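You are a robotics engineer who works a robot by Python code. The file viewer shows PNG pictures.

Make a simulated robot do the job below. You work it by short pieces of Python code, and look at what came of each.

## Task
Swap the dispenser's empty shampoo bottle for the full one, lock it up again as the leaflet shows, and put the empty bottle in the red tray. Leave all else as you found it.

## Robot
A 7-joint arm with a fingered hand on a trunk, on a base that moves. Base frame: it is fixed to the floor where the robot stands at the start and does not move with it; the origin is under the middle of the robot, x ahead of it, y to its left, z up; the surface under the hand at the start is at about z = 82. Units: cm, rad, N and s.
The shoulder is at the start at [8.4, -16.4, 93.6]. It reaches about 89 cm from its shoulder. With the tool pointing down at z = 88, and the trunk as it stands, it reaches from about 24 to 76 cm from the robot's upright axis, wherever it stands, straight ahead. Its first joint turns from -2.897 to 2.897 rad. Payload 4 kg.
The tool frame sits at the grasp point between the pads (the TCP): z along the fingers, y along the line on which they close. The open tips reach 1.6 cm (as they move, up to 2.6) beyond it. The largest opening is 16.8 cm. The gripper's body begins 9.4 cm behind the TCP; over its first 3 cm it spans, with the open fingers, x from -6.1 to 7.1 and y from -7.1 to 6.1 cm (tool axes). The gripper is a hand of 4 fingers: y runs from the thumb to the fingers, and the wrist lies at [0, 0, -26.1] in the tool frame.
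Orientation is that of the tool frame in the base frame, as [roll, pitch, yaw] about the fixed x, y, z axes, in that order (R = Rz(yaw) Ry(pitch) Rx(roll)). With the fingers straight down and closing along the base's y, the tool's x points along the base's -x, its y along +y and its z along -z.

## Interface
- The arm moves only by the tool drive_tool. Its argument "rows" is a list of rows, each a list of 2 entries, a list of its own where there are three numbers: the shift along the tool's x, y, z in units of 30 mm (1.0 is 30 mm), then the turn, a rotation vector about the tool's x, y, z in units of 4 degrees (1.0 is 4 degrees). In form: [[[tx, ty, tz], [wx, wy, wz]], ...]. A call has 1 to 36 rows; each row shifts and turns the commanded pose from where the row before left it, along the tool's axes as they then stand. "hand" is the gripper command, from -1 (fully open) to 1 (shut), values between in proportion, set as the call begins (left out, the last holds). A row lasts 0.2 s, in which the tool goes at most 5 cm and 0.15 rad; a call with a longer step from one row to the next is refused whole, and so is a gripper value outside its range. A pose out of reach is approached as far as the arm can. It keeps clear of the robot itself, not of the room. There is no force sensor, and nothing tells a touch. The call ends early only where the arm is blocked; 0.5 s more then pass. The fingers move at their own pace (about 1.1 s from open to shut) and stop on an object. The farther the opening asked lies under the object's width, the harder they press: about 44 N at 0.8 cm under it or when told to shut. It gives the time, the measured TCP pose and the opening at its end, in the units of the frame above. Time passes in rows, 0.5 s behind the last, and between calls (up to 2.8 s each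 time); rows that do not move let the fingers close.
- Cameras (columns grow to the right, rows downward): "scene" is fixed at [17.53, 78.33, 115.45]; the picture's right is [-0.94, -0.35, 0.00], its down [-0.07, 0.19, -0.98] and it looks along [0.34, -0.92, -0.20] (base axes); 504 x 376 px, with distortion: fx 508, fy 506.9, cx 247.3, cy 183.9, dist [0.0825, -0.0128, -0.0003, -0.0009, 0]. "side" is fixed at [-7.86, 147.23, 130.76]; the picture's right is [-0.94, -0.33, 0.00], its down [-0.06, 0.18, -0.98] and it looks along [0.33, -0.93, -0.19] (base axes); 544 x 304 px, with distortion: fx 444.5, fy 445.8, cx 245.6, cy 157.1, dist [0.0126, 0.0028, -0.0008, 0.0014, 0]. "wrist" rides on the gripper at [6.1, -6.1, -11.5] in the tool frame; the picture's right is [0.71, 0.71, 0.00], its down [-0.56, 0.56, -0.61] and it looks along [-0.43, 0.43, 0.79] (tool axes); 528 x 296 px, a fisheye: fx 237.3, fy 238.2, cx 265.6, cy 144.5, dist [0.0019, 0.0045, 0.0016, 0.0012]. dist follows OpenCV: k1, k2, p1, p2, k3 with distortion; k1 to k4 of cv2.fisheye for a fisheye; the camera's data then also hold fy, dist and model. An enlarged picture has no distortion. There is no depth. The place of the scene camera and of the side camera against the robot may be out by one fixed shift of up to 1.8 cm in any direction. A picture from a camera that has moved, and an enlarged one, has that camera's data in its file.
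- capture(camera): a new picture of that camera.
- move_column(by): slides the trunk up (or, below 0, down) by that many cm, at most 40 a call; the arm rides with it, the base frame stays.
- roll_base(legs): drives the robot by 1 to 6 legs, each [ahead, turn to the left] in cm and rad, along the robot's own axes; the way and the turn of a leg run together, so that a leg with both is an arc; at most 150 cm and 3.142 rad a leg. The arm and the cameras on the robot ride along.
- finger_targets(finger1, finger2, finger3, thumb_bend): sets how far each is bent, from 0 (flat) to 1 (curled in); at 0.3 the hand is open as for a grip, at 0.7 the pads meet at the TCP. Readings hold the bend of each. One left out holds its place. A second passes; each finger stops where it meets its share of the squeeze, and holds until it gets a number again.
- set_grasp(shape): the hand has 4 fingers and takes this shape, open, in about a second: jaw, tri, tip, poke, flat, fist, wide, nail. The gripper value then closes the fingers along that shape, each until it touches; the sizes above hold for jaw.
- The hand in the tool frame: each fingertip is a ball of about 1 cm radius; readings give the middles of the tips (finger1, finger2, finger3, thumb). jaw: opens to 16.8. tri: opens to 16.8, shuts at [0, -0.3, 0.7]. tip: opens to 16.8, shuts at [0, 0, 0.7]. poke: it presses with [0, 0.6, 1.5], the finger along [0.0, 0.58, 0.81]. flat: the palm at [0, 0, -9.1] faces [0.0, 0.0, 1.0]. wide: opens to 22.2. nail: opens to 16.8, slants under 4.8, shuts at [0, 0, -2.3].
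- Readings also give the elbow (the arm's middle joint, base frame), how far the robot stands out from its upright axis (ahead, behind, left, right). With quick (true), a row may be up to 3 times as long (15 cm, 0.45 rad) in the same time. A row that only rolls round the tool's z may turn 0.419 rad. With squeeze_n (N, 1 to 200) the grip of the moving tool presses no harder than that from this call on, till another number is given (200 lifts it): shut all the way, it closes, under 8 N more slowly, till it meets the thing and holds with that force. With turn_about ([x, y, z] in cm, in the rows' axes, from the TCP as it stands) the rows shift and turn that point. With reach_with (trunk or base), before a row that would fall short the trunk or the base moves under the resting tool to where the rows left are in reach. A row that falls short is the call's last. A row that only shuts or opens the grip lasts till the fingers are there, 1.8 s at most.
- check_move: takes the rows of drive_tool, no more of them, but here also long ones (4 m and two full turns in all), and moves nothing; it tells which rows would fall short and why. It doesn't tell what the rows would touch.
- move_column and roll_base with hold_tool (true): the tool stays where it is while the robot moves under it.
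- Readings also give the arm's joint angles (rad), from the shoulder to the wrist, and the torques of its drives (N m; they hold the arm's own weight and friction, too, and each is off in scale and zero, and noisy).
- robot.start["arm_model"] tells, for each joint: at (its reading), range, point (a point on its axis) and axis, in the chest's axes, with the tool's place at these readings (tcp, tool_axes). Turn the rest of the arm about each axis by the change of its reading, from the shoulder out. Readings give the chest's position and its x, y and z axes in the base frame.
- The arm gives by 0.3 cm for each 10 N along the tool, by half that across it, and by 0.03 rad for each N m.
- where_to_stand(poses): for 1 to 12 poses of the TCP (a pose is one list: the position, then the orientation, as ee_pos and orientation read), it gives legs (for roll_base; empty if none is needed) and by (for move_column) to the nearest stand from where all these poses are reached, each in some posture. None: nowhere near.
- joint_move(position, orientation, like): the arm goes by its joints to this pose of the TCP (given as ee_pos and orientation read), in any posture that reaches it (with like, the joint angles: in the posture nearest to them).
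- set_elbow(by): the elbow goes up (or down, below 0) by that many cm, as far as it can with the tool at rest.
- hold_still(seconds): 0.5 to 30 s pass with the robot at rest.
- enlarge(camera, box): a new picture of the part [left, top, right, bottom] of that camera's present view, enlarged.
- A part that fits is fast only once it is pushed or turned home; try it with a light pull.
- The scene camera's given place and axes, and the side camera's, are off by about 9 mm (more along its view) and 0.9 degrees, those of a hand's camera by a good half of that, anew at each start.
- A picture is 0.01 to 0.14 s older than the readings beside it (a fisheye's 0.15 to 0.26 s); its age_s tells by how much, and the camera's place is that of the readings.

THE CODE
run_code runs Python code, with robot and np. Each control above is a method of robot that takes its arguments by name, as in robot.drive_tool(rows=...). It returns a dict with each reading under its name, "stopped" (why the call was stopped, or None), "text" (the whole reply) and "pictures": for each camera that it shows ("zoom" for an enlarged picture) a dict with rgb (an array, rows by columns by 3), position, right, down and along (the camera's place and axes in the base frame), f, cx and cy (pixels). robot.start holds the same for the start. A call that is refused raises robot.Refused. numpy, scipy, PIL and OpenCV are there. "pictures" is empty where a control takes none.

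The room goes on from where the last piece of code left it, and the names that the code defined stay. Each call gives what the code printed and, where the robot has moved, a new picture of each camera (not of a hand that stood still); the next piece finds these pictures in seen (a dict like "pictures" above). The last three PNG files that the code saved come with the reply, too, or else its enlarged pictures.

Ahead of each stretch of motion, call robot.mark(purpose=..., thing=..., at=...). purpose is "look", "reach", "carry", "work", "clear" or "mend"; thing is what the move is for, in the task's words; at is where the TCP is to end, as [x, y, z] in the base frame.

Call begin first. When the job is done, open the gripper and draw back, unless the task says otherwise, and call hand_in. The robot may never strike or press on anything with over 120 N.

Request:
begin()

```text
The code runs in /workdir/runs/start0.
time: 0.0
ee_pos: [31.63, -22.18, 105.33]
orientation: [3.141, 0.001, -3.141]
gripper_width: 16.78
shape: jaw
bend: [0.3, 0.3, 0.3, 0.3]
fingertips: [[9.28, -0.03, 0.71], [-0.02, 9.31, 0.7], [-9.25, -0.05, 0.74], [-0.06, -9.23, 0.65]]
joint angles: [1.422, -0.976, -0.267, 1.838, -0.702, 1.571, -1.316]
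joint torques: [-0.2, -0.12, -4.45, -6.71, -0.11, 0.08, -0.07]
elbow: [5.34, -14.99, 127.83]
trunk travel left (down, up): [-50.0, 9.0]
robot x, y, heading: [-0.46, 0.19, 0.003]
stands out: [42.2, 25.5, 26.7, 32.7]
chest position: [0.05, 0.03, 101.71]
chest axes: [[1.0, 0.0, 0.0], [0.0, 1.0, 0.0], [0.0, 0.0, 1.0]]
at 0 s; pictures: scene, wrist, side
```

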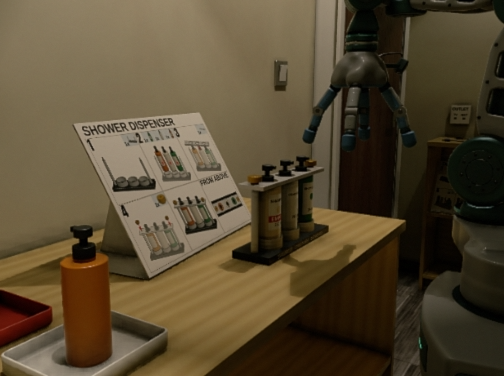

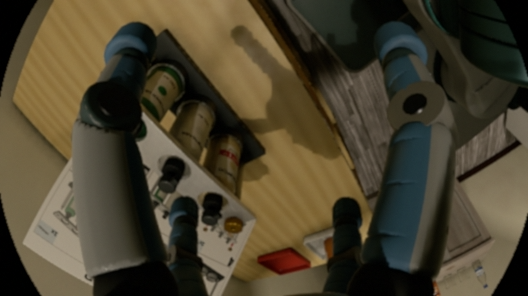

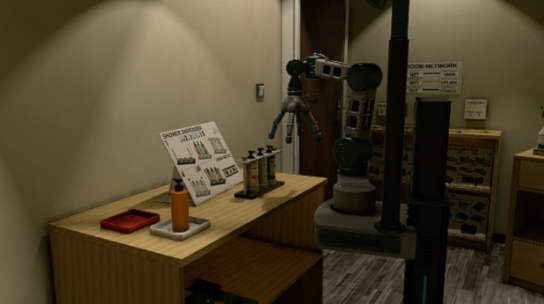

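```python
from PIL import Image
import cv2
print(robot.start.keys())
print(robot.start['arm_model'])
for k,v in robot.start['pictures'].items():
    print(k,{a:b for a,b in v.items() if a!='rgb'})
r=robot.enlarge(camera='scene',box=[65,105,255,285]); 
z=r['pictures']['zoom']; print({a:b for a,b in z.items() if a!='rgb'}, z['rgb'].shape)
r=robot.enlarge(camera='scene',box=[220,145,340,275])
r=robot.enlarge(camera='side',box=[150,110,300,210])
```

```text
dict_keys(['stopped', 'text', 'time', 'ee_pos', 'orientation', 'gripper_width', 'shape', 'bend', 'fingertips', 'joint angles', 'joint torques', 'elbow', 'trunk travel left (down, up)', 'robot x, y, heading', 'stands out', 'chest position', 'chest axes', 'pictures', 'arm_model'])
{'at': [1.42279, -0.97651, -0.26651, 1.83713, -0.70162, 1.57097, -1.31528], 'range': [[-2.86234, 2.86234], [-2.35619, 2.35619], [-1.46608, 2.05949], [0.03491, 2.56563], [-1.46608, 1.46608], [-2.00713, 2.00713], [-3.00197, 3.00197]], 'point': [[6.0, 0.0, -15.97], [8.45, -16.41, -7.97], [8.45, -16.41, 0.01], [5.35, -14.93, 26.25], [24.43, -24.06, 29.85], [31.67, -22.17, 29.86], [31.67, -22.17, 22.86]], 'axis': [[0.0, 0.0, -1.0], [0.0, 0.0, -1.0], [0.4316, 0.9021, 0.0], [0.4316, 0.9021, 0.0], [0.0002, -0.0001, -1.0], [-0.2526, 0.9676, -0.0002], [0.0001, -0.0002, -1.0]], 'slides': [False, False, False, False, False, False, False], 'tcp': [31.68, -22.17, 3.78], 'tool_axes': [[-1.0, 0.0001, -0.0001], [0.0001, 1.0, -0.0002], [0.0001, -0.0002, -1.0]]}
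scene {'position': array([ 17.53,  78.33, 115.45]), 'right': array([-0.9368, -0.3499,  0.    ]), 'down': array([-0.0699,  0.1872, -0.9798]), 'along': array([ 0.3428, -0.9179, -0.1998]), 'f': 508.0, 'cx': 247.3, 'cy': 183.9, 'fy': 506.9, 'dist': array([ 0.0825, -0.0128, -0.0003, -0.0009,  0.    ]), 'model': 'radial', 'age_s': 0.091}
wrist {'position': array([ 25.5 , -28.25, 116.82]), 'right': array([-0.7073,  0.7069,  0.0008]), 'down': array([0.5576, 0.5571, 0.6153]), 'along': array([ 0.4345,  0.4357, -0.7883]), 'f': 237.3, 'cx': 265.6, 'cy': 144.5, 'fy': 238.2, 'dist': array([0.0019, 0.0045, 0.0016, 0.0012]), 'model': 'fisheye', 'age_s': 0.186}
side {'position': array([ -7.86, 147.23, 130.76]), 'right': array([-0.9425, -0.3341,  0.    ]), 'down': array([-0.064 ,  0.1804, -0.9815]), 'along': array([ 0.3279, -0.9251, -0.1914]), 'f': 444.5, 'cx': 245.6, 'cy': 157.1, 'fy': 445.8, 'dist': array([ 0.0126,  0.0028, -0.0008,  0.0014,  0.    ]), 'model': 'radial', 'age_s': 0.086}
{'position': array([ 17.53,  78.33, 115.45]), 'right': array([-0.9368, -0.3499,  0.    ]), 'down': array([-0.0699,  0.1872, -0.9798]), 'along': array([ 0.3428, -0.9179, -0.1998]), 'f': 1062.9, 'cx': 432.4, 'cy': 164.9, 'age_s': 0.091} (376, 504, 3)
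at 0 s; pictures: 002_zoom.png, 003_zoom.png, 004_zoom.png
```

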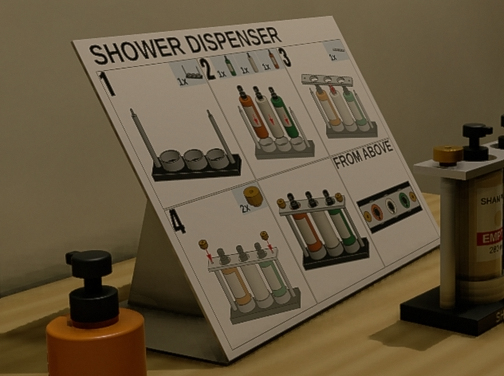

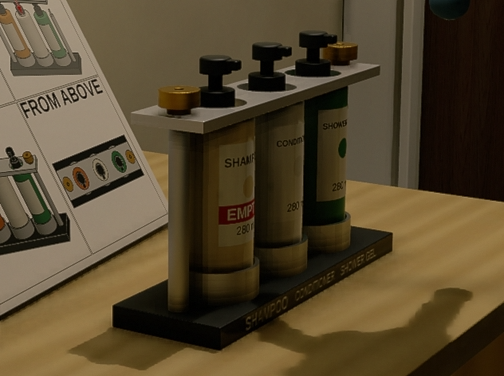

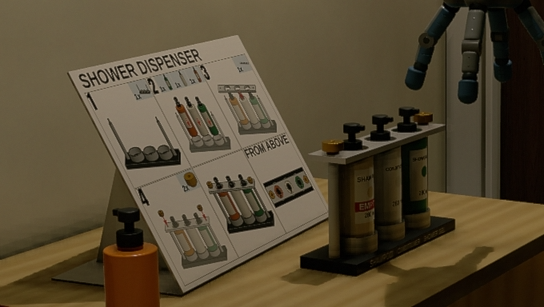

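```python
def zoom(cam,box,name=None,scale=2,gain=1.0):
    r=robot.enlarge(camera=cam,box=box)
    z=r['pictures']['zoom']
    if name:
        im=np.clip((z['rgb']/255.)**(1/gain)*255,0,255).astype(np.uint8)
        im=cv2.resize(im,None,fx=scale,fy=scale,interpolation=cv2.INTER_CUBIC)
        Image.fromarray(im).save(name)
    return z
z1=zoom('scene',[80,122,164,200],'a.png',2,1.5)
z2=zoom('scene',[145,115,229,190],'b.png',2,1.5)
z3=zoom('scene',[115,185,200,270],'c.png',2,1.5)
```

```text
at 0 s; pictures: a.png, b.png, c.png
```

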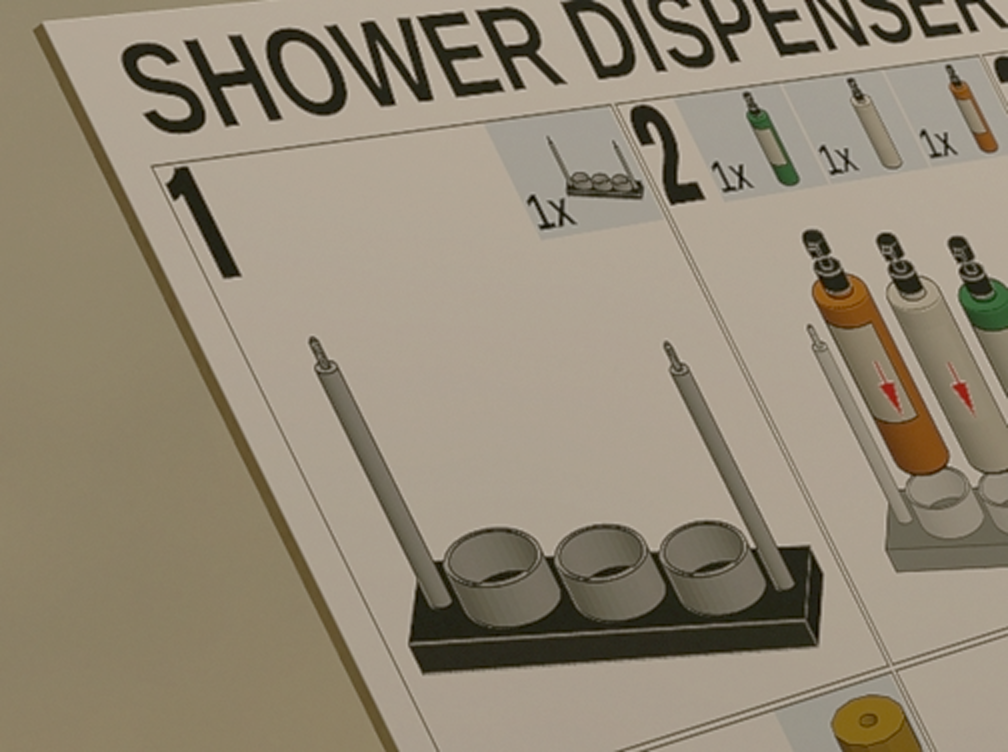

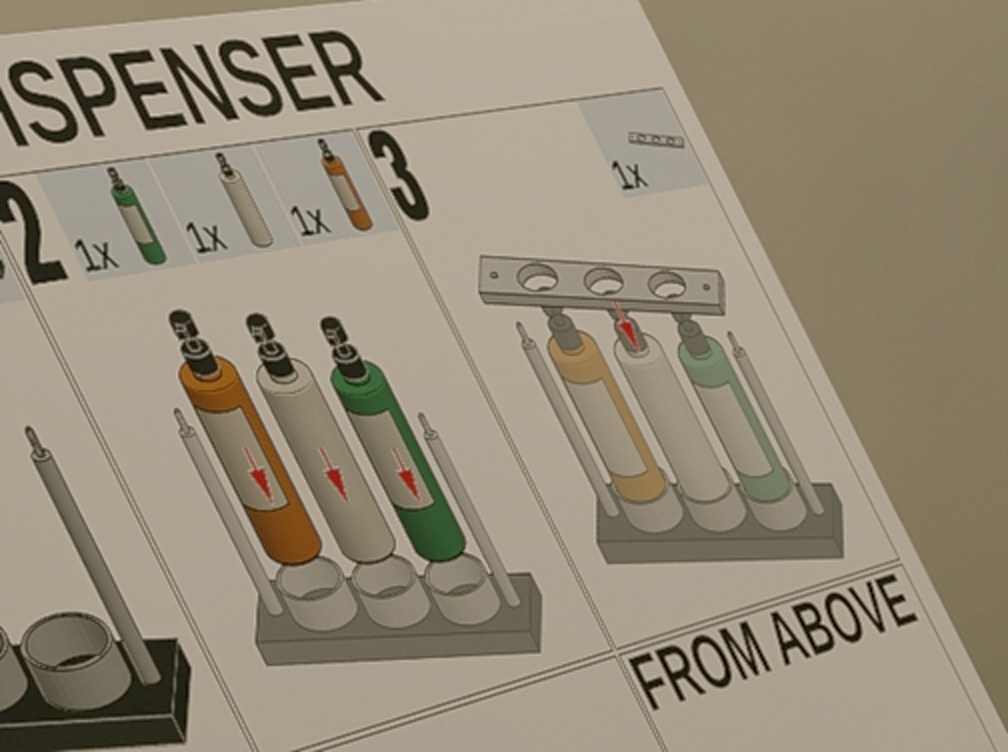

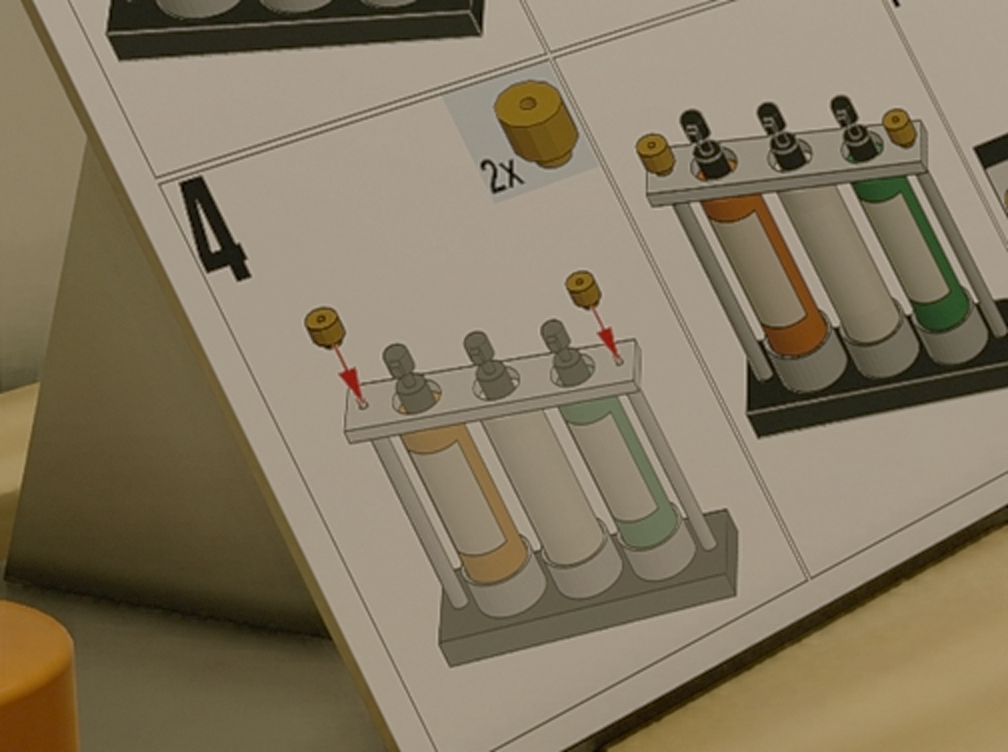

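```python
z1=zoom('scene',[168,170,252,240],'a.png',2,1.5)
z2=zoom('scene',[238,148,322,211],'b.png',2,1.5)
z3=zoom('scene',[230,200,335,270],'c.png',2,1.5)
```

```text
at 0 s; pictures: a.png, b.png, c.png
```

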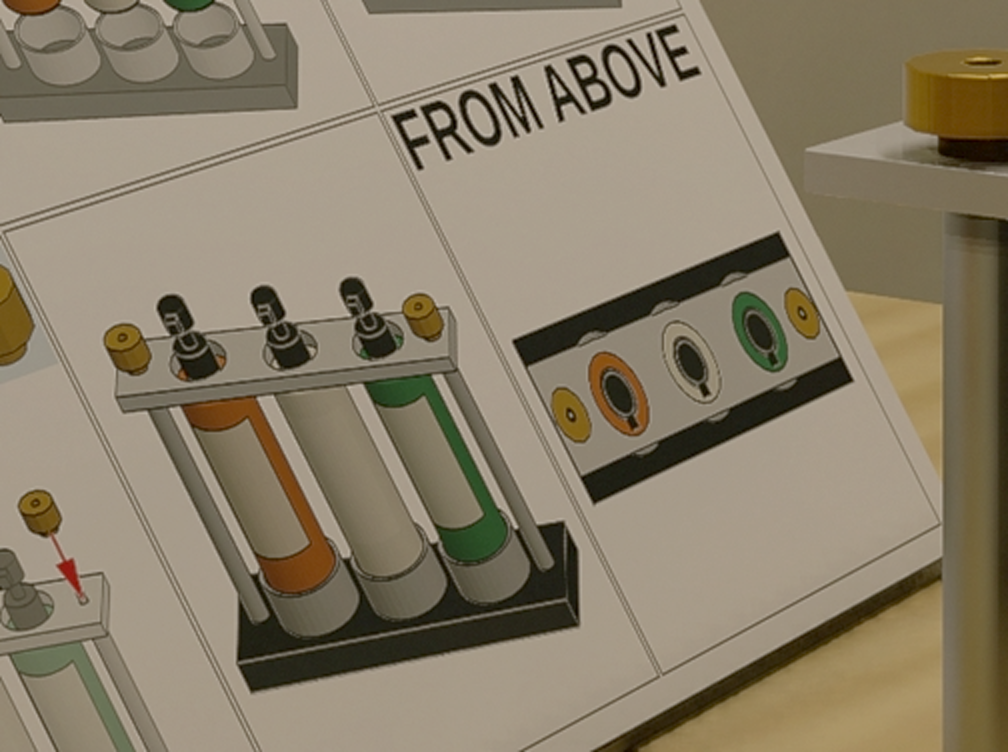

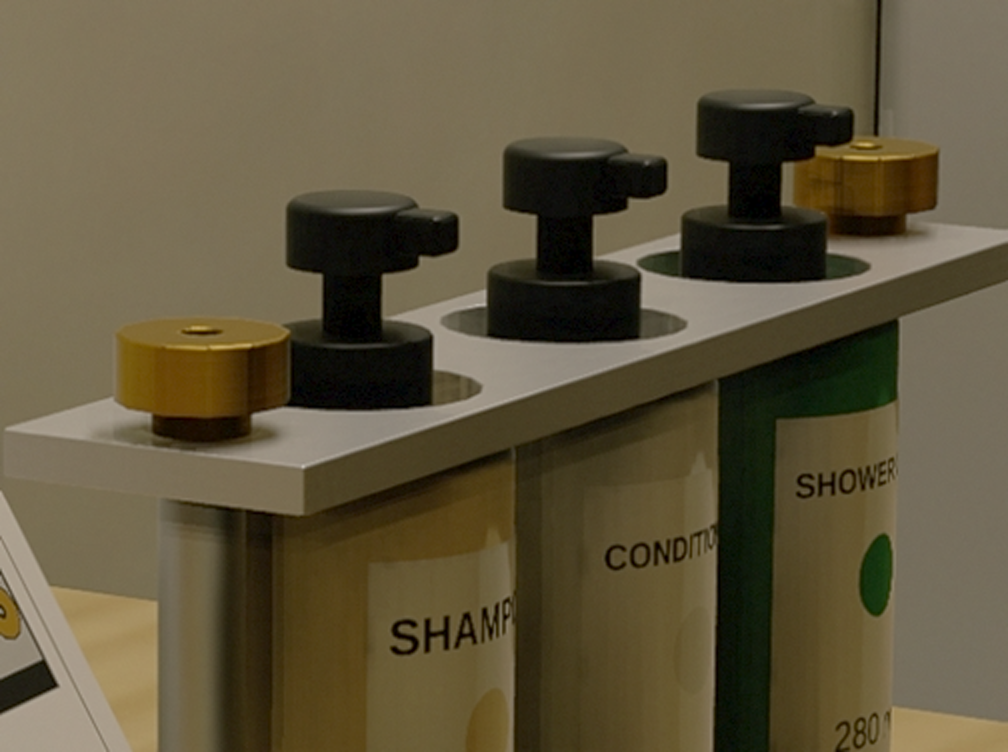

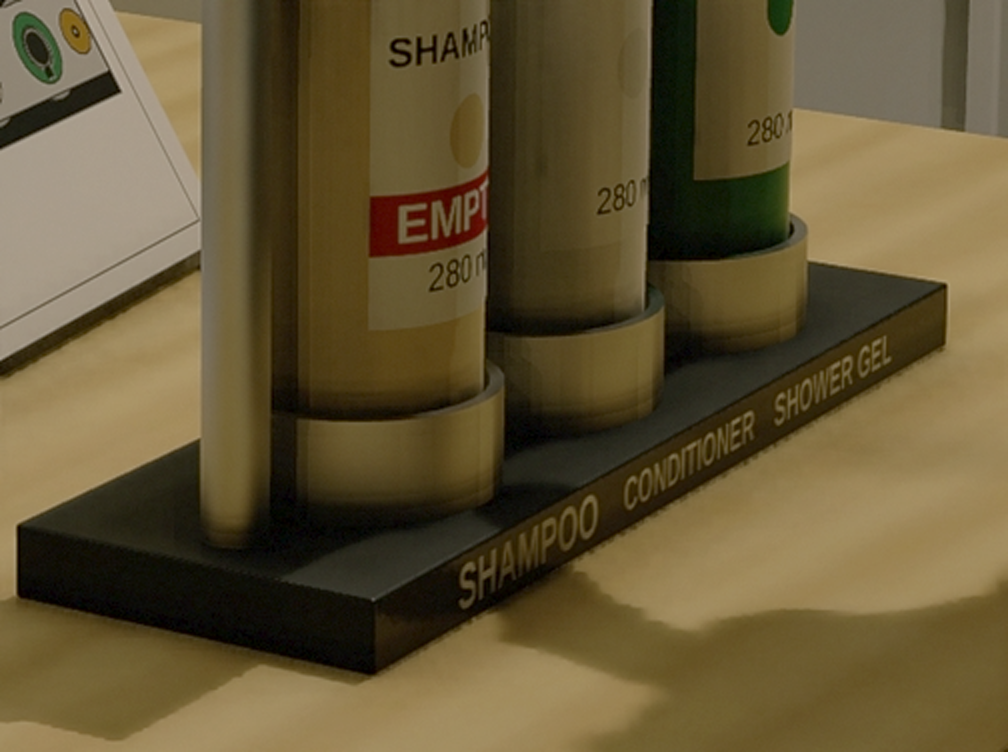

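```python
z1=zoom('scene',[0,215,215,376],'a.png',2,1.5)
z2=zoom('side',[90,160,230,250],'b.png',2,1.5)
z3=zoom('wrist',[120,20,300,260],'c.png',2,1.5)
```

```text
at 0 s; pictures: a.png, b.png, c.png
```

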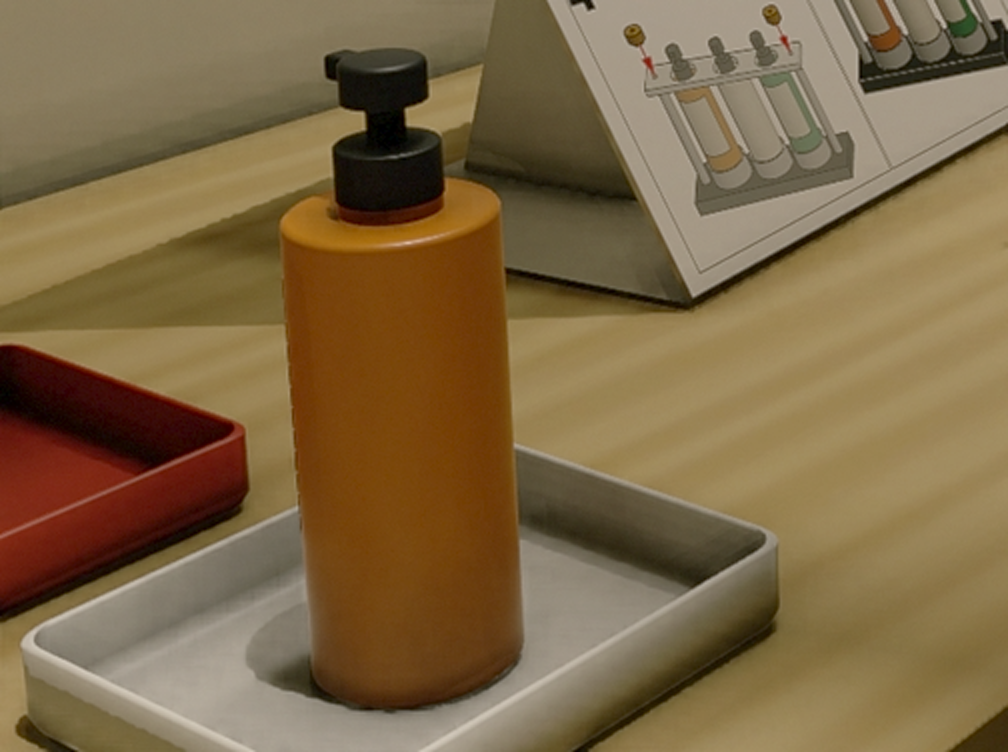

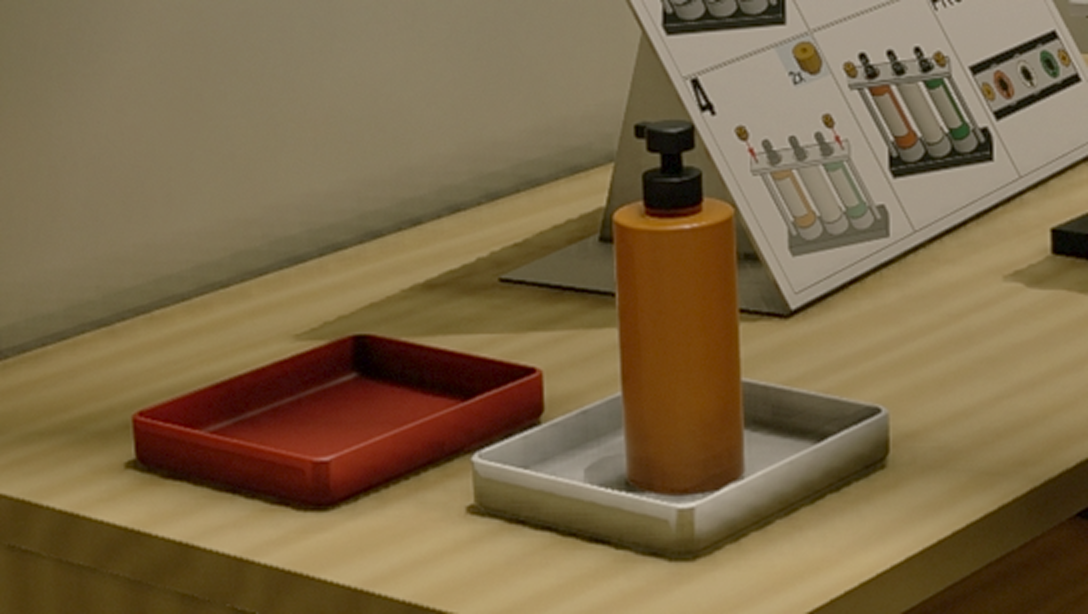

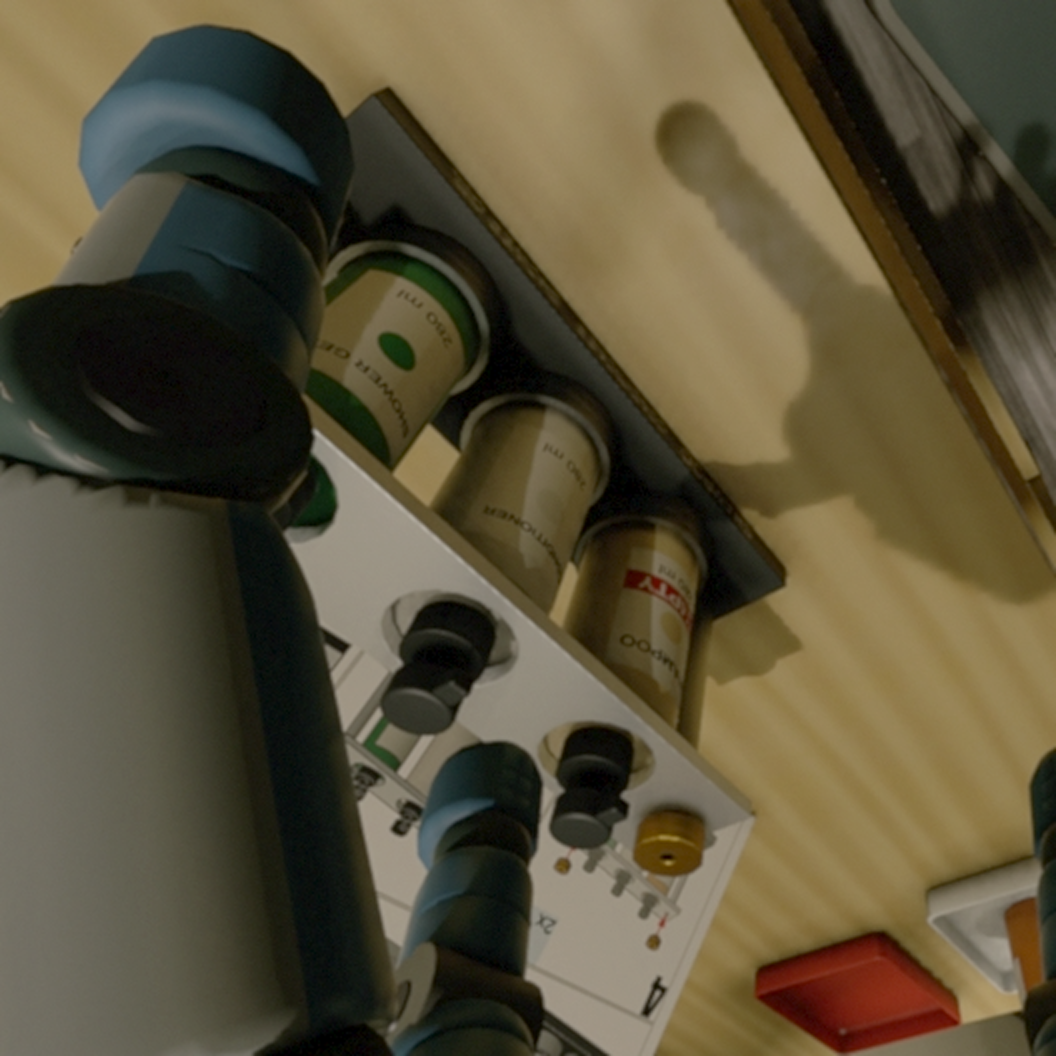

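```python
from scipy.spatial.transform import Rotation as Rot
from scipy.optimize import least_squares
np.set_printoptions(precision=3,suppress=True,linewidth=150)
def meta(p): return {a:b for a,b in p.items() if a!='rgb'}
def axes(p):
    M=np.array([p['right'],p['down'],p['along']],float)
    U,_,V=np.linalg.svd(M); return U@V
def ray(p,u,v):
    K=np.array([[p['f'],0,p['cx']],[0,p.get('fy',p['f']),p['cy']],[0,0,1.]])
    pt=np.array([[[u,v]]],float)
    m=p.get('model')
    if m=='fisheye':
        x=(u-p['cx'])/p['f'];y=(v-p['cy'])/p['fy'];rd=np.hypot(x,y);th=rd;k=p['dist']
        for _ in range(20): th=rd/(1+k[0]*th**2+k[1]*th**4+k[2]*th**6+k[3]*th**8)
        d=np.array([np.sin(th)*x/rd,np.sin(th)*y/rd,np.cos(th)])
    else:
        if m=='radial': x,y=cv2.undistortPoints(pt,K,np.array(p['dist']))[0,0]
        else: x=(u-p['cx'])/p['f'];y=(v-p['cy'])/p.get('fy',p['f'])
        d=np.array([x,y,1.])
    d=axes(p).T@d
    return np.array(p['position'],float),d/np.linalg.norm(d)
def proj(p,P):
    P=np.atleast_2d(P).astype(float)
    c=(P-p['position'])@axes(p).T
    m=p.get('model'); fy=p.get('fy',p['f'])
    if m=='fisheye':
        r=np.hypot(c[:,0],c[:,1]);th=np.arctan2(r,c[:,2]);k=p['dist']
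        rd=th*(1+k[0]*th**2+k[1]*th**4+k[2]*th**6+k[3]*th**8)
        x=rd*c[:,0]/r;y=rd*c[:,1]/r
    else:
        x=c[:,0]/c[:,2];y=c[:,1]/c[:,2]
        if m=='radial':
            k1,k2,p1,p2,k3=p['dist'];r2=x*x+y*y;s=1+k1*r2+k2*r2**2+k3*r2**3
            x,y=x*s+2*p1*x*y+p2*(r2+2*x*x),y*s+p1*(r2+2*y*y)+2*p2*x*y
    return np.c_[p['f']*x+p['cx'],fy*y+p['cy']]
def tri(rays):
    A=np.zeros((3,3));b=np.zeros(3)
    for o,d in rays:
        M=np.eye(3)-np.outer(d,d);A+=M;b+=M@o
    P=np.linalg.solve(A,b)
    return P,[float(np.linalg.norm(np.cross(P-o,d))) for o,d in rays]
def onz(p,u,v,z):
    o,d=ray(p,u,v);return o+d*(z-o[2])/d[2]
def s2(p,u,v,s=2): # pixel in the x s upscaled picture
    return ray(p,(u+.5)/s-.5,(v+.5)/s-.5)
W0=z3; SB=z1; DB=z2
print(meta(W0),W0['rgb'].shape)
S1=zoom('scene',[238,148,322,211]); S2=zoom('scene',[230,200,335,270])
D1=zoom('side',[228,140,292,204],'a.png',2,1.5)
print(meta(D1),D1['rgb'].shape)
pts={'nutL top':[(W0,667,857),(S1,202,330)],
'plate FL top':[(W0,753,815),(S1,304,467)],
'pump1 top':[(W0,577,826),(S1,352,200)],
'pump2 top':[(W0,416,707),(S1,566,146)],
'base FL top':[(W0,783,580),(S2,376,600)],
'base FR top':[(W0,378,93),(S2,946,284)],
'base FR bot':[(W0,388,88),(S2,945,346)],
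}
for k,v in pts.items():
    print(k,*tri([s2(*a) for a in v]))
```

```text
{'position': array([ 25.5 , -28.25, 116.82]), 'right': array([-0.707,  0.707,  0.001]), 'down': array([0.558, 0.557, 0.615]), 'along': array([ 0.434,  0.436, -0.788]), 'f': 410.9, 'cx': 392.8, 'cy': 276.0, 'age_s': 0.186} (528, 528, 3)
{'position': array([ -7.86, 147.23, 130.76]), 'right': array([-0.943, -0.334,  0.   ]), 'down': array([-0.064,  0.18 , -0.982]), 'along': array([ 0.328, -0.925, -0.191]), 'f': 2137.4, 'cx': 202.8, 'cy': 82.1, 'age_s': 0.086} (307, 544, 3)
nutL top [ 49.539 -10.637  98.149] [0.444269029265199, 0.444269029265196]
plate FL top [47.037 -8.4   96.46 ] [0.35405042607903114, 0.35405042607901965]
pump1 top [ 48.588 -15.414  99.502] [0.3828797501861063, 0.38287975018610687]
pump2 top [ 47.051 -22.629  99.425] [0.38563583255332856, 0.38563583255334416]
base FL top [45.6   -8.233 82.71 ] [0.13311814509553402, 0.13311814509552952]
base FR top [ 39.833 -35.156  82.345] [0.08521726360842642, 0.08521726360844159]
base FR bot [ 39.937 -35.279  80.783] [0.19650395816807725, 0.19650395816806207]
at 0 s; pictures: a.png
```

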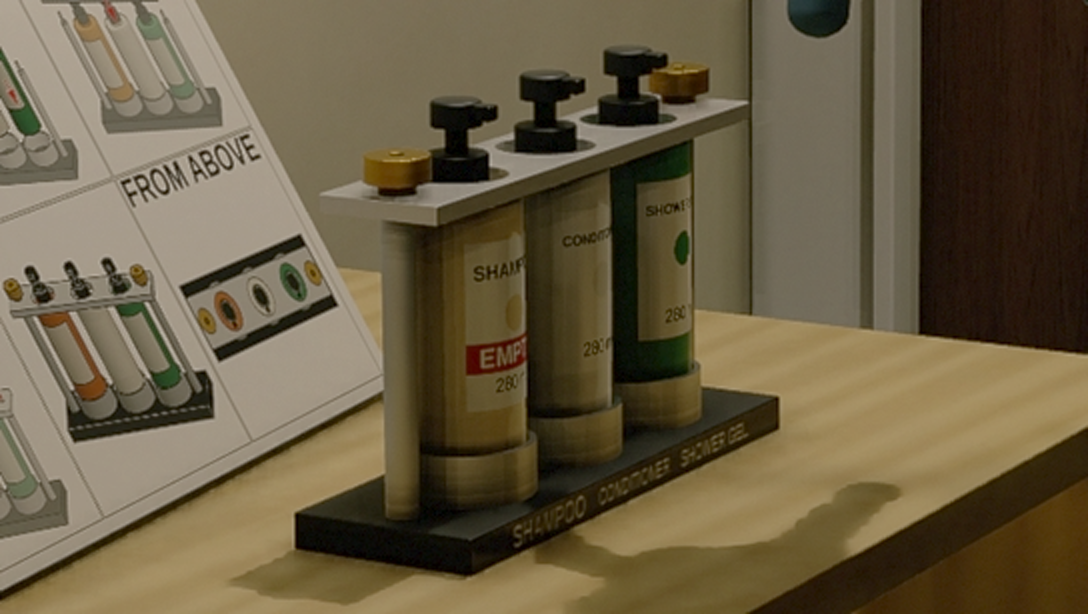

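```python
H1=zoom('scene',[295,45,425,160],'a.png',2,1.8)
H2=zoom('side',[260,85,330,150],'b.png',2,1.8)
N1=zoom('scene',[238,158,280,190],'c.png',2,1.8)
print(meta(H1),meta(H2),meta(N1),meta(S1),meta(S2))
st=robot.start
def TR(r): return np.array(r['ee_pos'],float),Rot.from_euler('xyz',r['orientation']).as_matrix()
p,R=TR(st)
tips=np.array(st['fingertips'])@R.T+p
print(tips); print(proj(H1,tips)*2+.5); print(proj(H2,tips)*2+.5)
```

```text
{'position': array([ 17.53,  78.33, 115.45]), 'right': array([-0.937, -0.35 ,  0.   ]), 'down': array([-0.07 ,  0.187, -0.98 ]), 'along': array([ 0.343, -0.918, -0.2  ]), 'f': 1669.1, 'cx': -115.4, 'cy': 454.2, 'age_s': 0.091} {'position': array([ -7.86, 147.23, 130.76]), 'right': array([-0.943, -0.334,  0.   ]), 'down': array([-0.064,  0.18 , -0.982]), 'along': array([ 0.328, -0.925, -0.191]), 'f': 2108.6, 'cx': 37.9, 'cy': 340.8, 'age_s': 0.086} {'position': array([ 17.53,  78.33, 115.45]), 'right': array([-0.937, -0.35 ,  0.   ]), 'down': array([-0.07 ,  0.187, -0.98 ]), 'along': array([ 0.343, -0.918, -0.2  ]), 'f': 5971.4, 'cx': 114.5, 'cy': 304.5, 'age_s': 0.091} {'position': array([ 17.53,  78.33, 115.45]), 'right': array([-0.937, -0.35 ,  0.   ]), 'down': array([-0.07 ,  0.187, -0.98 ]), 'along': array([ 0.343, -0.918, -0.2  ]), 'f': 3032.0, 'cx': 56.9, 'cy': 214.3, 'age_s': 0.091} {'position': array([ 17.53,  78.33, 115.45]), 'right': array([-0.937, -0.35 ,  0.   ]), 'down': array([-0.07 ,  0.187, -0.98 ]), 'along': array([ 0.343, -0.918, -0.2  ]), 'f': 2443.4, 'cx': 83.0, 'cy': -57.8, 'age_s': 0.091}
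[[ 22.351 -22.215 104.611]
 [ 31.645 -12.87  104.636]
 [ 40.881 -22.224 104.599]
 [ 31.696 -31.41  104.675]]
[[834.709 612.372]
 [457.328 634.301]
 [203.186 588.898]
 [548.157 568.874]]
[[767.505 514.182]
 [489.065 535.613]
 [329.547 492.036]
 [591.87  471.393]]
at 0 s; pictures: a.png, b.png, c.png
```

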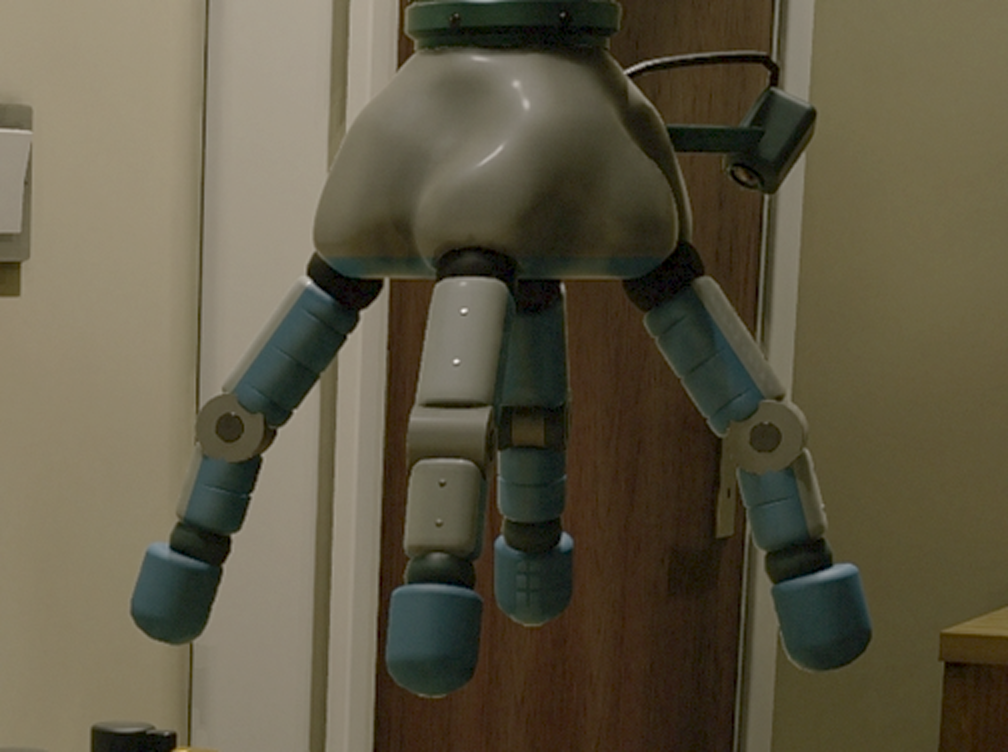

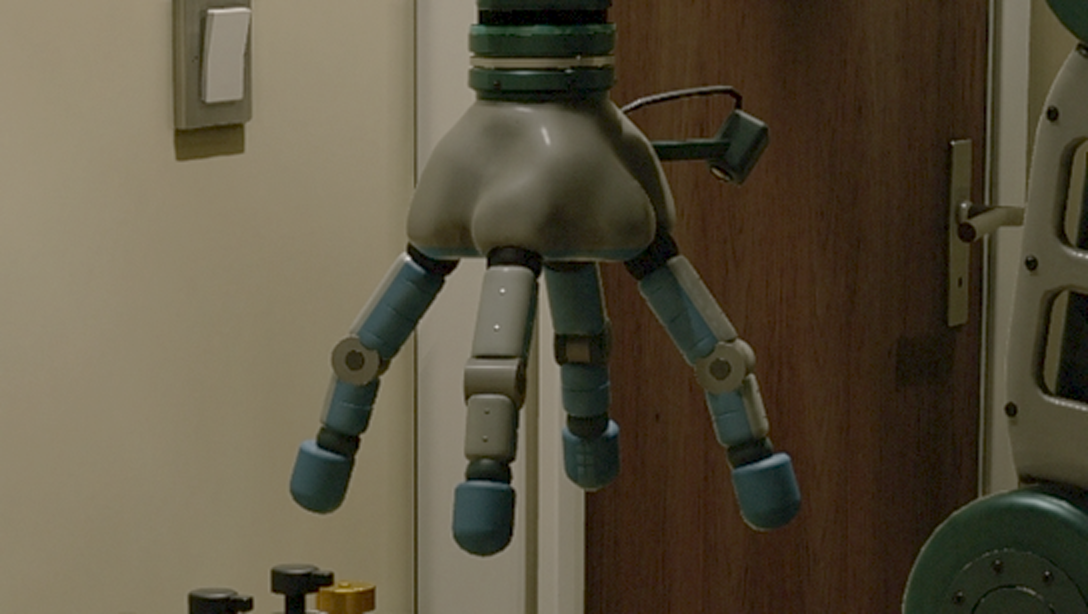

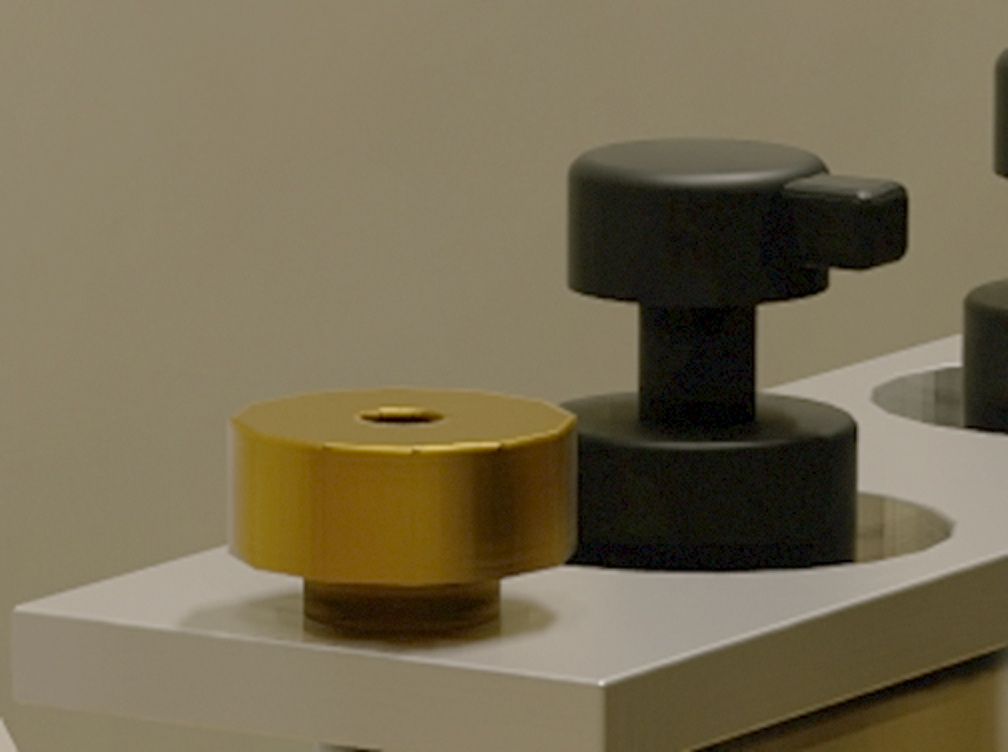

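```python
def camname(p):
    if np.allclose(p['position'],[17.53,78.33,115.45],atol=.05): return 'scene'
    if np.allclose(p['position'],[-7.86,147.23,130.76],atol=.05): return 'side'
    return 'wrist'
names=['X','Y','Z','yaw','Lb','Wb','Hb','Lp','Wp','Zp','Tp','Dn','Zn','Db','Zb','fr']
x0=dict(X=47,Y=-22.5,Z=81,yaw=-0.21,Lb=27.5,Wb=8.5,Hb=1.5,Lp=27.5,Wp=5.5,Zp=15.5,Tp=.8,Dn=12.2,Zn=17.1,Db=7.3,Zb=19,fr=0.2)
def dframe(m):
    a=m['yaw'];U=np.array([-np.sin(a),np.cos(a),0]);F=np.array([-np.cos(a),-np.sin(a),0])
    return np.array([m['X'],m['Y'],m['Z']]),U,F
def dpt(m,u,f,z):
    O,U,F=dframe(m);return O+u*U+f*F+[0,0,z]
def mpoint(m,k):
    if callable(k): return k(m)
    t=k.split()
    if t[0]=='nut': return dpt(m,m['Dn']*(1 if t[1]=='L' else -1),0,m['Zn'])
    if t[0]=='pump': return dpt(m,m['Db']*(2-int(t[1])),0,m['Zb'])
    f=1 if t[1][0]=='F' else -1; u=1 if t[1][1]=='L' else -1
    if t[0]=='plate': return dpt(m,u*m['Lp']/2,f*m['Wp']/2,m['Zp']-(m['Tp'] if t[2]=='b' else 0))
    if t[0]=='base': return dpt(m,u*m['Lb']/2,f*m['Wb']/2,(0 if t[2]=='b' else m['Hb']))
def fix(p,cal):
    c=cal[camname(p)];q=dict(p);A=axes(p)
    Rm=Rot.from_rotvec(c[3:]).as_matrix()
    q['position']=np.array(p['position'])+A.T@c[:3]+(cal['shift'] if camname(p)!='wrist' else 0)
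    B=Rm@A;q['right'],q['down'],q['along']=B
    return q
OBS=[]
def add(p,d,sig=1.5,s=2):
    for k,(u,v) in d.items(): OBS.append((p,k,(u+.5)/s-.5,(v+.5)/s-.5,sig/s))
add(S1,{'nut L':(202,330),'plate FL t':(304,467),'plate BL t':(5,430),'plate FL b':(304,513),'plate BL b':(5,478),'pump 1':(352,201),'pump 2':(566,147),'pump 3':(756,98),'nut R':(866,146)},2)
add(S2,{'base FL t':(376,600),'base BL t':(18,527),'base FR t':(946,284),'base FL b':(375,673),'base BL b':(18,597),'base FR b':(945,346)},2)
add(D1,{'nut L':(396,154),'nut R':(679,66),'plate FL t':(437,207),'plate BL t':(321,192),'plate FR t':(748,101),'base FL t':(472,541),'base BL t':(296,514),'base FR t':(779,397),'base FL b':(472,575),'base BL b':(296,548),'base FR b':(779,429),'pump 1':(455,100),'pump 2':(544,73),'pump 3':(629,48)},1.5)
add(W0,{'nut L':(667,857),'plate FL t':(753,815),'pump 1':(577,826),'pump 2':(416,707),'base FL t':(783,580),'base FR t':(378,93),'base FR b':(388,88)},2.5)
p0,R0=TR(st)
def tipf(i,p=p0,R=R0,T=np.array(st['fingertips'])):
    t=T[i];rad=np.r_[t[:2]/np.linalg.norm(t[:2]),0]
    return lambda m: p+R@(t+m['fr']*rad)
add(H1,{tipf(0):(822,640),tipf(1):(433,663),tipf(2):(171,615),tipf(3):(533,598)},4)
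add(H2,{tipf(0):(770,506),tipf(1):(483,531),tipf(2):(320,491),tipf(3):(591,468)},3)
def unpack(x):
    m=dict(zip(names,x[:len(names)]));y=x[len(names):]
    return m,{'scene':y[:6],'side':y[6:12],'wrist':y[12:18],'shift':y[18:21]}
PRI=[]
def resid(x):
    m,cal=unpack(x);r=[];cache={}
    for p,k,u,v,s in OBS:
        if id(p) not in cache: cache[id(p)]=fix(p,cal)
        r+=list((proj(cache[id(p)],mpoint(m,k))[0]-[u,v])/s)
    for c,sp,sr in(('scene',.6,.01),('side',.6,.01),('wrist',.35,.006)):
        r+=list(cal[c][:3]/(sp*np.array([1,1,1.6])))+list(cal[c][3:]/sr)
    r+=list(cal['shift']/.8)+[(m['fr']-.15)/.15]
    for f in PRI: r+=list(np.atleast_1d(f(m)))
    return np.array(r)
def solve(show=True):
    global M,CAL,SD
    xx=np.r_[[x0[n] for n in names],np.zeros(21)]
    s=least_squares(resid,xx,loss='soft_l1',f_scale=2);M,CAL=unpack(s.x)
    SD=np.sqrt(np.diag(np.linalg.inv(s.jac.T@s.jac)))
    if show:
        print({k:(round(float(v),3),round(float(e),2)) for (k,v),e in zip(M.items(),SD)});print(CAL)
        rr=resid(s.x)[:2*len(OBS)].reshape(-1,2);print('rms',rr.std(),[(camname(o[0]),o[1] if isinstance(o[1],str) else 'fn',np.round(e,1)) for o,e in zip(OBS,rr) if abs(e).max()>2])
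solve()
for k in['nut L','nut R','pump 1','pump 2','pump 3']:print(k,mpoint(M,k))
```

```text
{'X': (46.169, 0.15), 'Y': (-22.9, 0.37), 'Z': (81.973, 0.19), 'yaw': (-0.217, 0.0), 'Lb': (26.865, 0.22), 'Wb': (8.451, 0.07), 'Hb': (1.479, 0.03), 'Lp': (26.616, 0.23), 'Wp': (5.546, 0.05), 'Zp': (14.932, 0.11), 'Tp': (0.76, 0.03), 'Dn': (11.87, 0.11), 'Zn': (16.578, 0.12), 'Db': (7.236, 0.07), 'Zb': (18.033, 0.13), 'fr': (0.237, 0.08)}
{'scene': array([ 0.278, -0.211,  0.456, -0.008,  0.001, -0.001]), 'side': array([ 0.035,  0.302, -0.211, -0.004,  0.003, -0.017]), 'wrist': array([ 0.141, -0.291,  0.205, -0.006,  0.002,  0.001]), 'shift': array([-0.48 , -0.319, -0.184])}
rms 0.5373915743001778 []
nut L [ 48.728 -11.309  98.552]
nut R [ 43.61  -34.491  98.552]
pump 1 [ 47.729 -15.834 100.006]
pump 2 [ 46.169 -22.9   100.006]
pump 3 [ 44.609 -29.966 100.006]
at 0 s; pictures: none, as the robot has not moved
```

```python
def oz(p,u,v,z,s=2): return onz(fix(p,CAL),(u+.5)/s-.5,(v+.5)/s-.5,z)
def rr(p,u,v,s=2): return ray(fix(p,CAL),(u+.5)/s-.5,(v+.5)/s-.5)
ZT=82.0
sc=st['pictures']['scene'];sd=st['pictures']['side']
print('white tray bottom',[oz(DB,*a,ZT) for a in[(474,510),(690,556),(888,462)]])
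print('white tray top',[oz(DB,*a,ZT+2.3) for a in[(472,458),(690,508),(888,410)]])
print('white tray scene',oz(SB,776,622,ZT),oz(SB,776,537,ZT+2.3),oz(SB,22,645,ZT+2.3))
print('red tray bottom',[oz(DB,*a,ZT) for a in[(135,467),(322,506),(542,416)]])
print('red tray top',[oz(DB,*a,ZT+2.3) for a in[(133,415),(322,461),(542,368),(358,335)]])
print('red scene',oz(SB,246,428,ZT+2.3),oz(SB,8,345,ZT+2.3))
print('bottle top',tri([rr(SB,383,60),rr(DB,670,126)]))
print('bottle bottom',oz(SB,417,660,ZT+.3),oz(DB,685,474,ZT+.3))
print('leaflet bottom',oz(SB,692,305,ZT),oz(DB,790,315,ZT),oz(sc,257,217,ZT,1))
print('leaflet top',tri([rr(sc,74,123,1),rr(sd,160,133,1)]),tri([rr(sc,198,112,1),rr(sd,214,121,1)]))
print('table',[oz(sd,*a,ZT,1) for a in[(48,222),(181,261),(326,177)]],oz(sc,405,220,ZT,1),oz(sc,212,376,ZT,1))
F1=zoom('scene',[55,220,115,275],'a.png',2,1.8)
F2=zoom('side',[165,172,195,200],'b.png',2,1.8)
im=np.clip((sd['rgb']/255.)**(1/1.6)*255,0,255).astype(np.uint8);Image.fromarray(cv2.resize(im,None,fx=2.5,fy=2.5,interpolation=cv2.INTER_CUBIC)).save('c.png')
```

```text
white tray bottom [array([63.154, 35.476, 82.   ]), array([51.259, 37.574, 82.   ]), array([47.907, 24.337, 82.   ])]
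white tray top [array([63.324, 35.119, 84.3  ]), array([50.99 , 37.873, 84.3  ]), array([48.108, 23.706, 84.3  ])]
white tray scene [47.961 24.197 82.   ] [48.117 23.775 84.3  ] [63.074 35.52  84.3  ]
red tray bottom [array([81.52 , 35.224, 82.   ]), array([70.038, 37.053, 82.   ]), array([66.839, 23.241, 82.   ])]
red tray top [array([81.901, 34.589, 84.3  ]), array([69.604, 37.428, 84.3  ]), array([66.952, 22.809, 84.3  ]), array([78.782, 20.754, 84.3  ])]
red scene [66.742 23.189 84.3  ] [78.639 20.738 84.3  ]
bottle top (array([55.61 , 29.583, 98.747]), [0.010798835439424236, 0.01079883543942353])
bottle bottom [55.617 29.759 82.3  ] [55.842 29.278 82.3  ]
leaflet bottom [62.386  4.752 82.   ] [62.469  4.612 82.   ] [ 58.965 -41.818  82.   ]
leaflet top (array([ 75.608,   5.243, 108.829]), [0.02782469381347132, 0.02782469381349239]) (array([ 71.415, -34.439, 108.971]), [0.13674820658157116, 0.1367482065815873])
table [array([102.584,  35.138,  82.   ]), array([44.875, 49.959, 82.   ]), array([ 24.255, -53.872,  82.   ])] [ 23.447 -52.109  82.   ] [39.84  28.062 82.   ]
at 0 s; pictures: a.png, b.png, c.png
```

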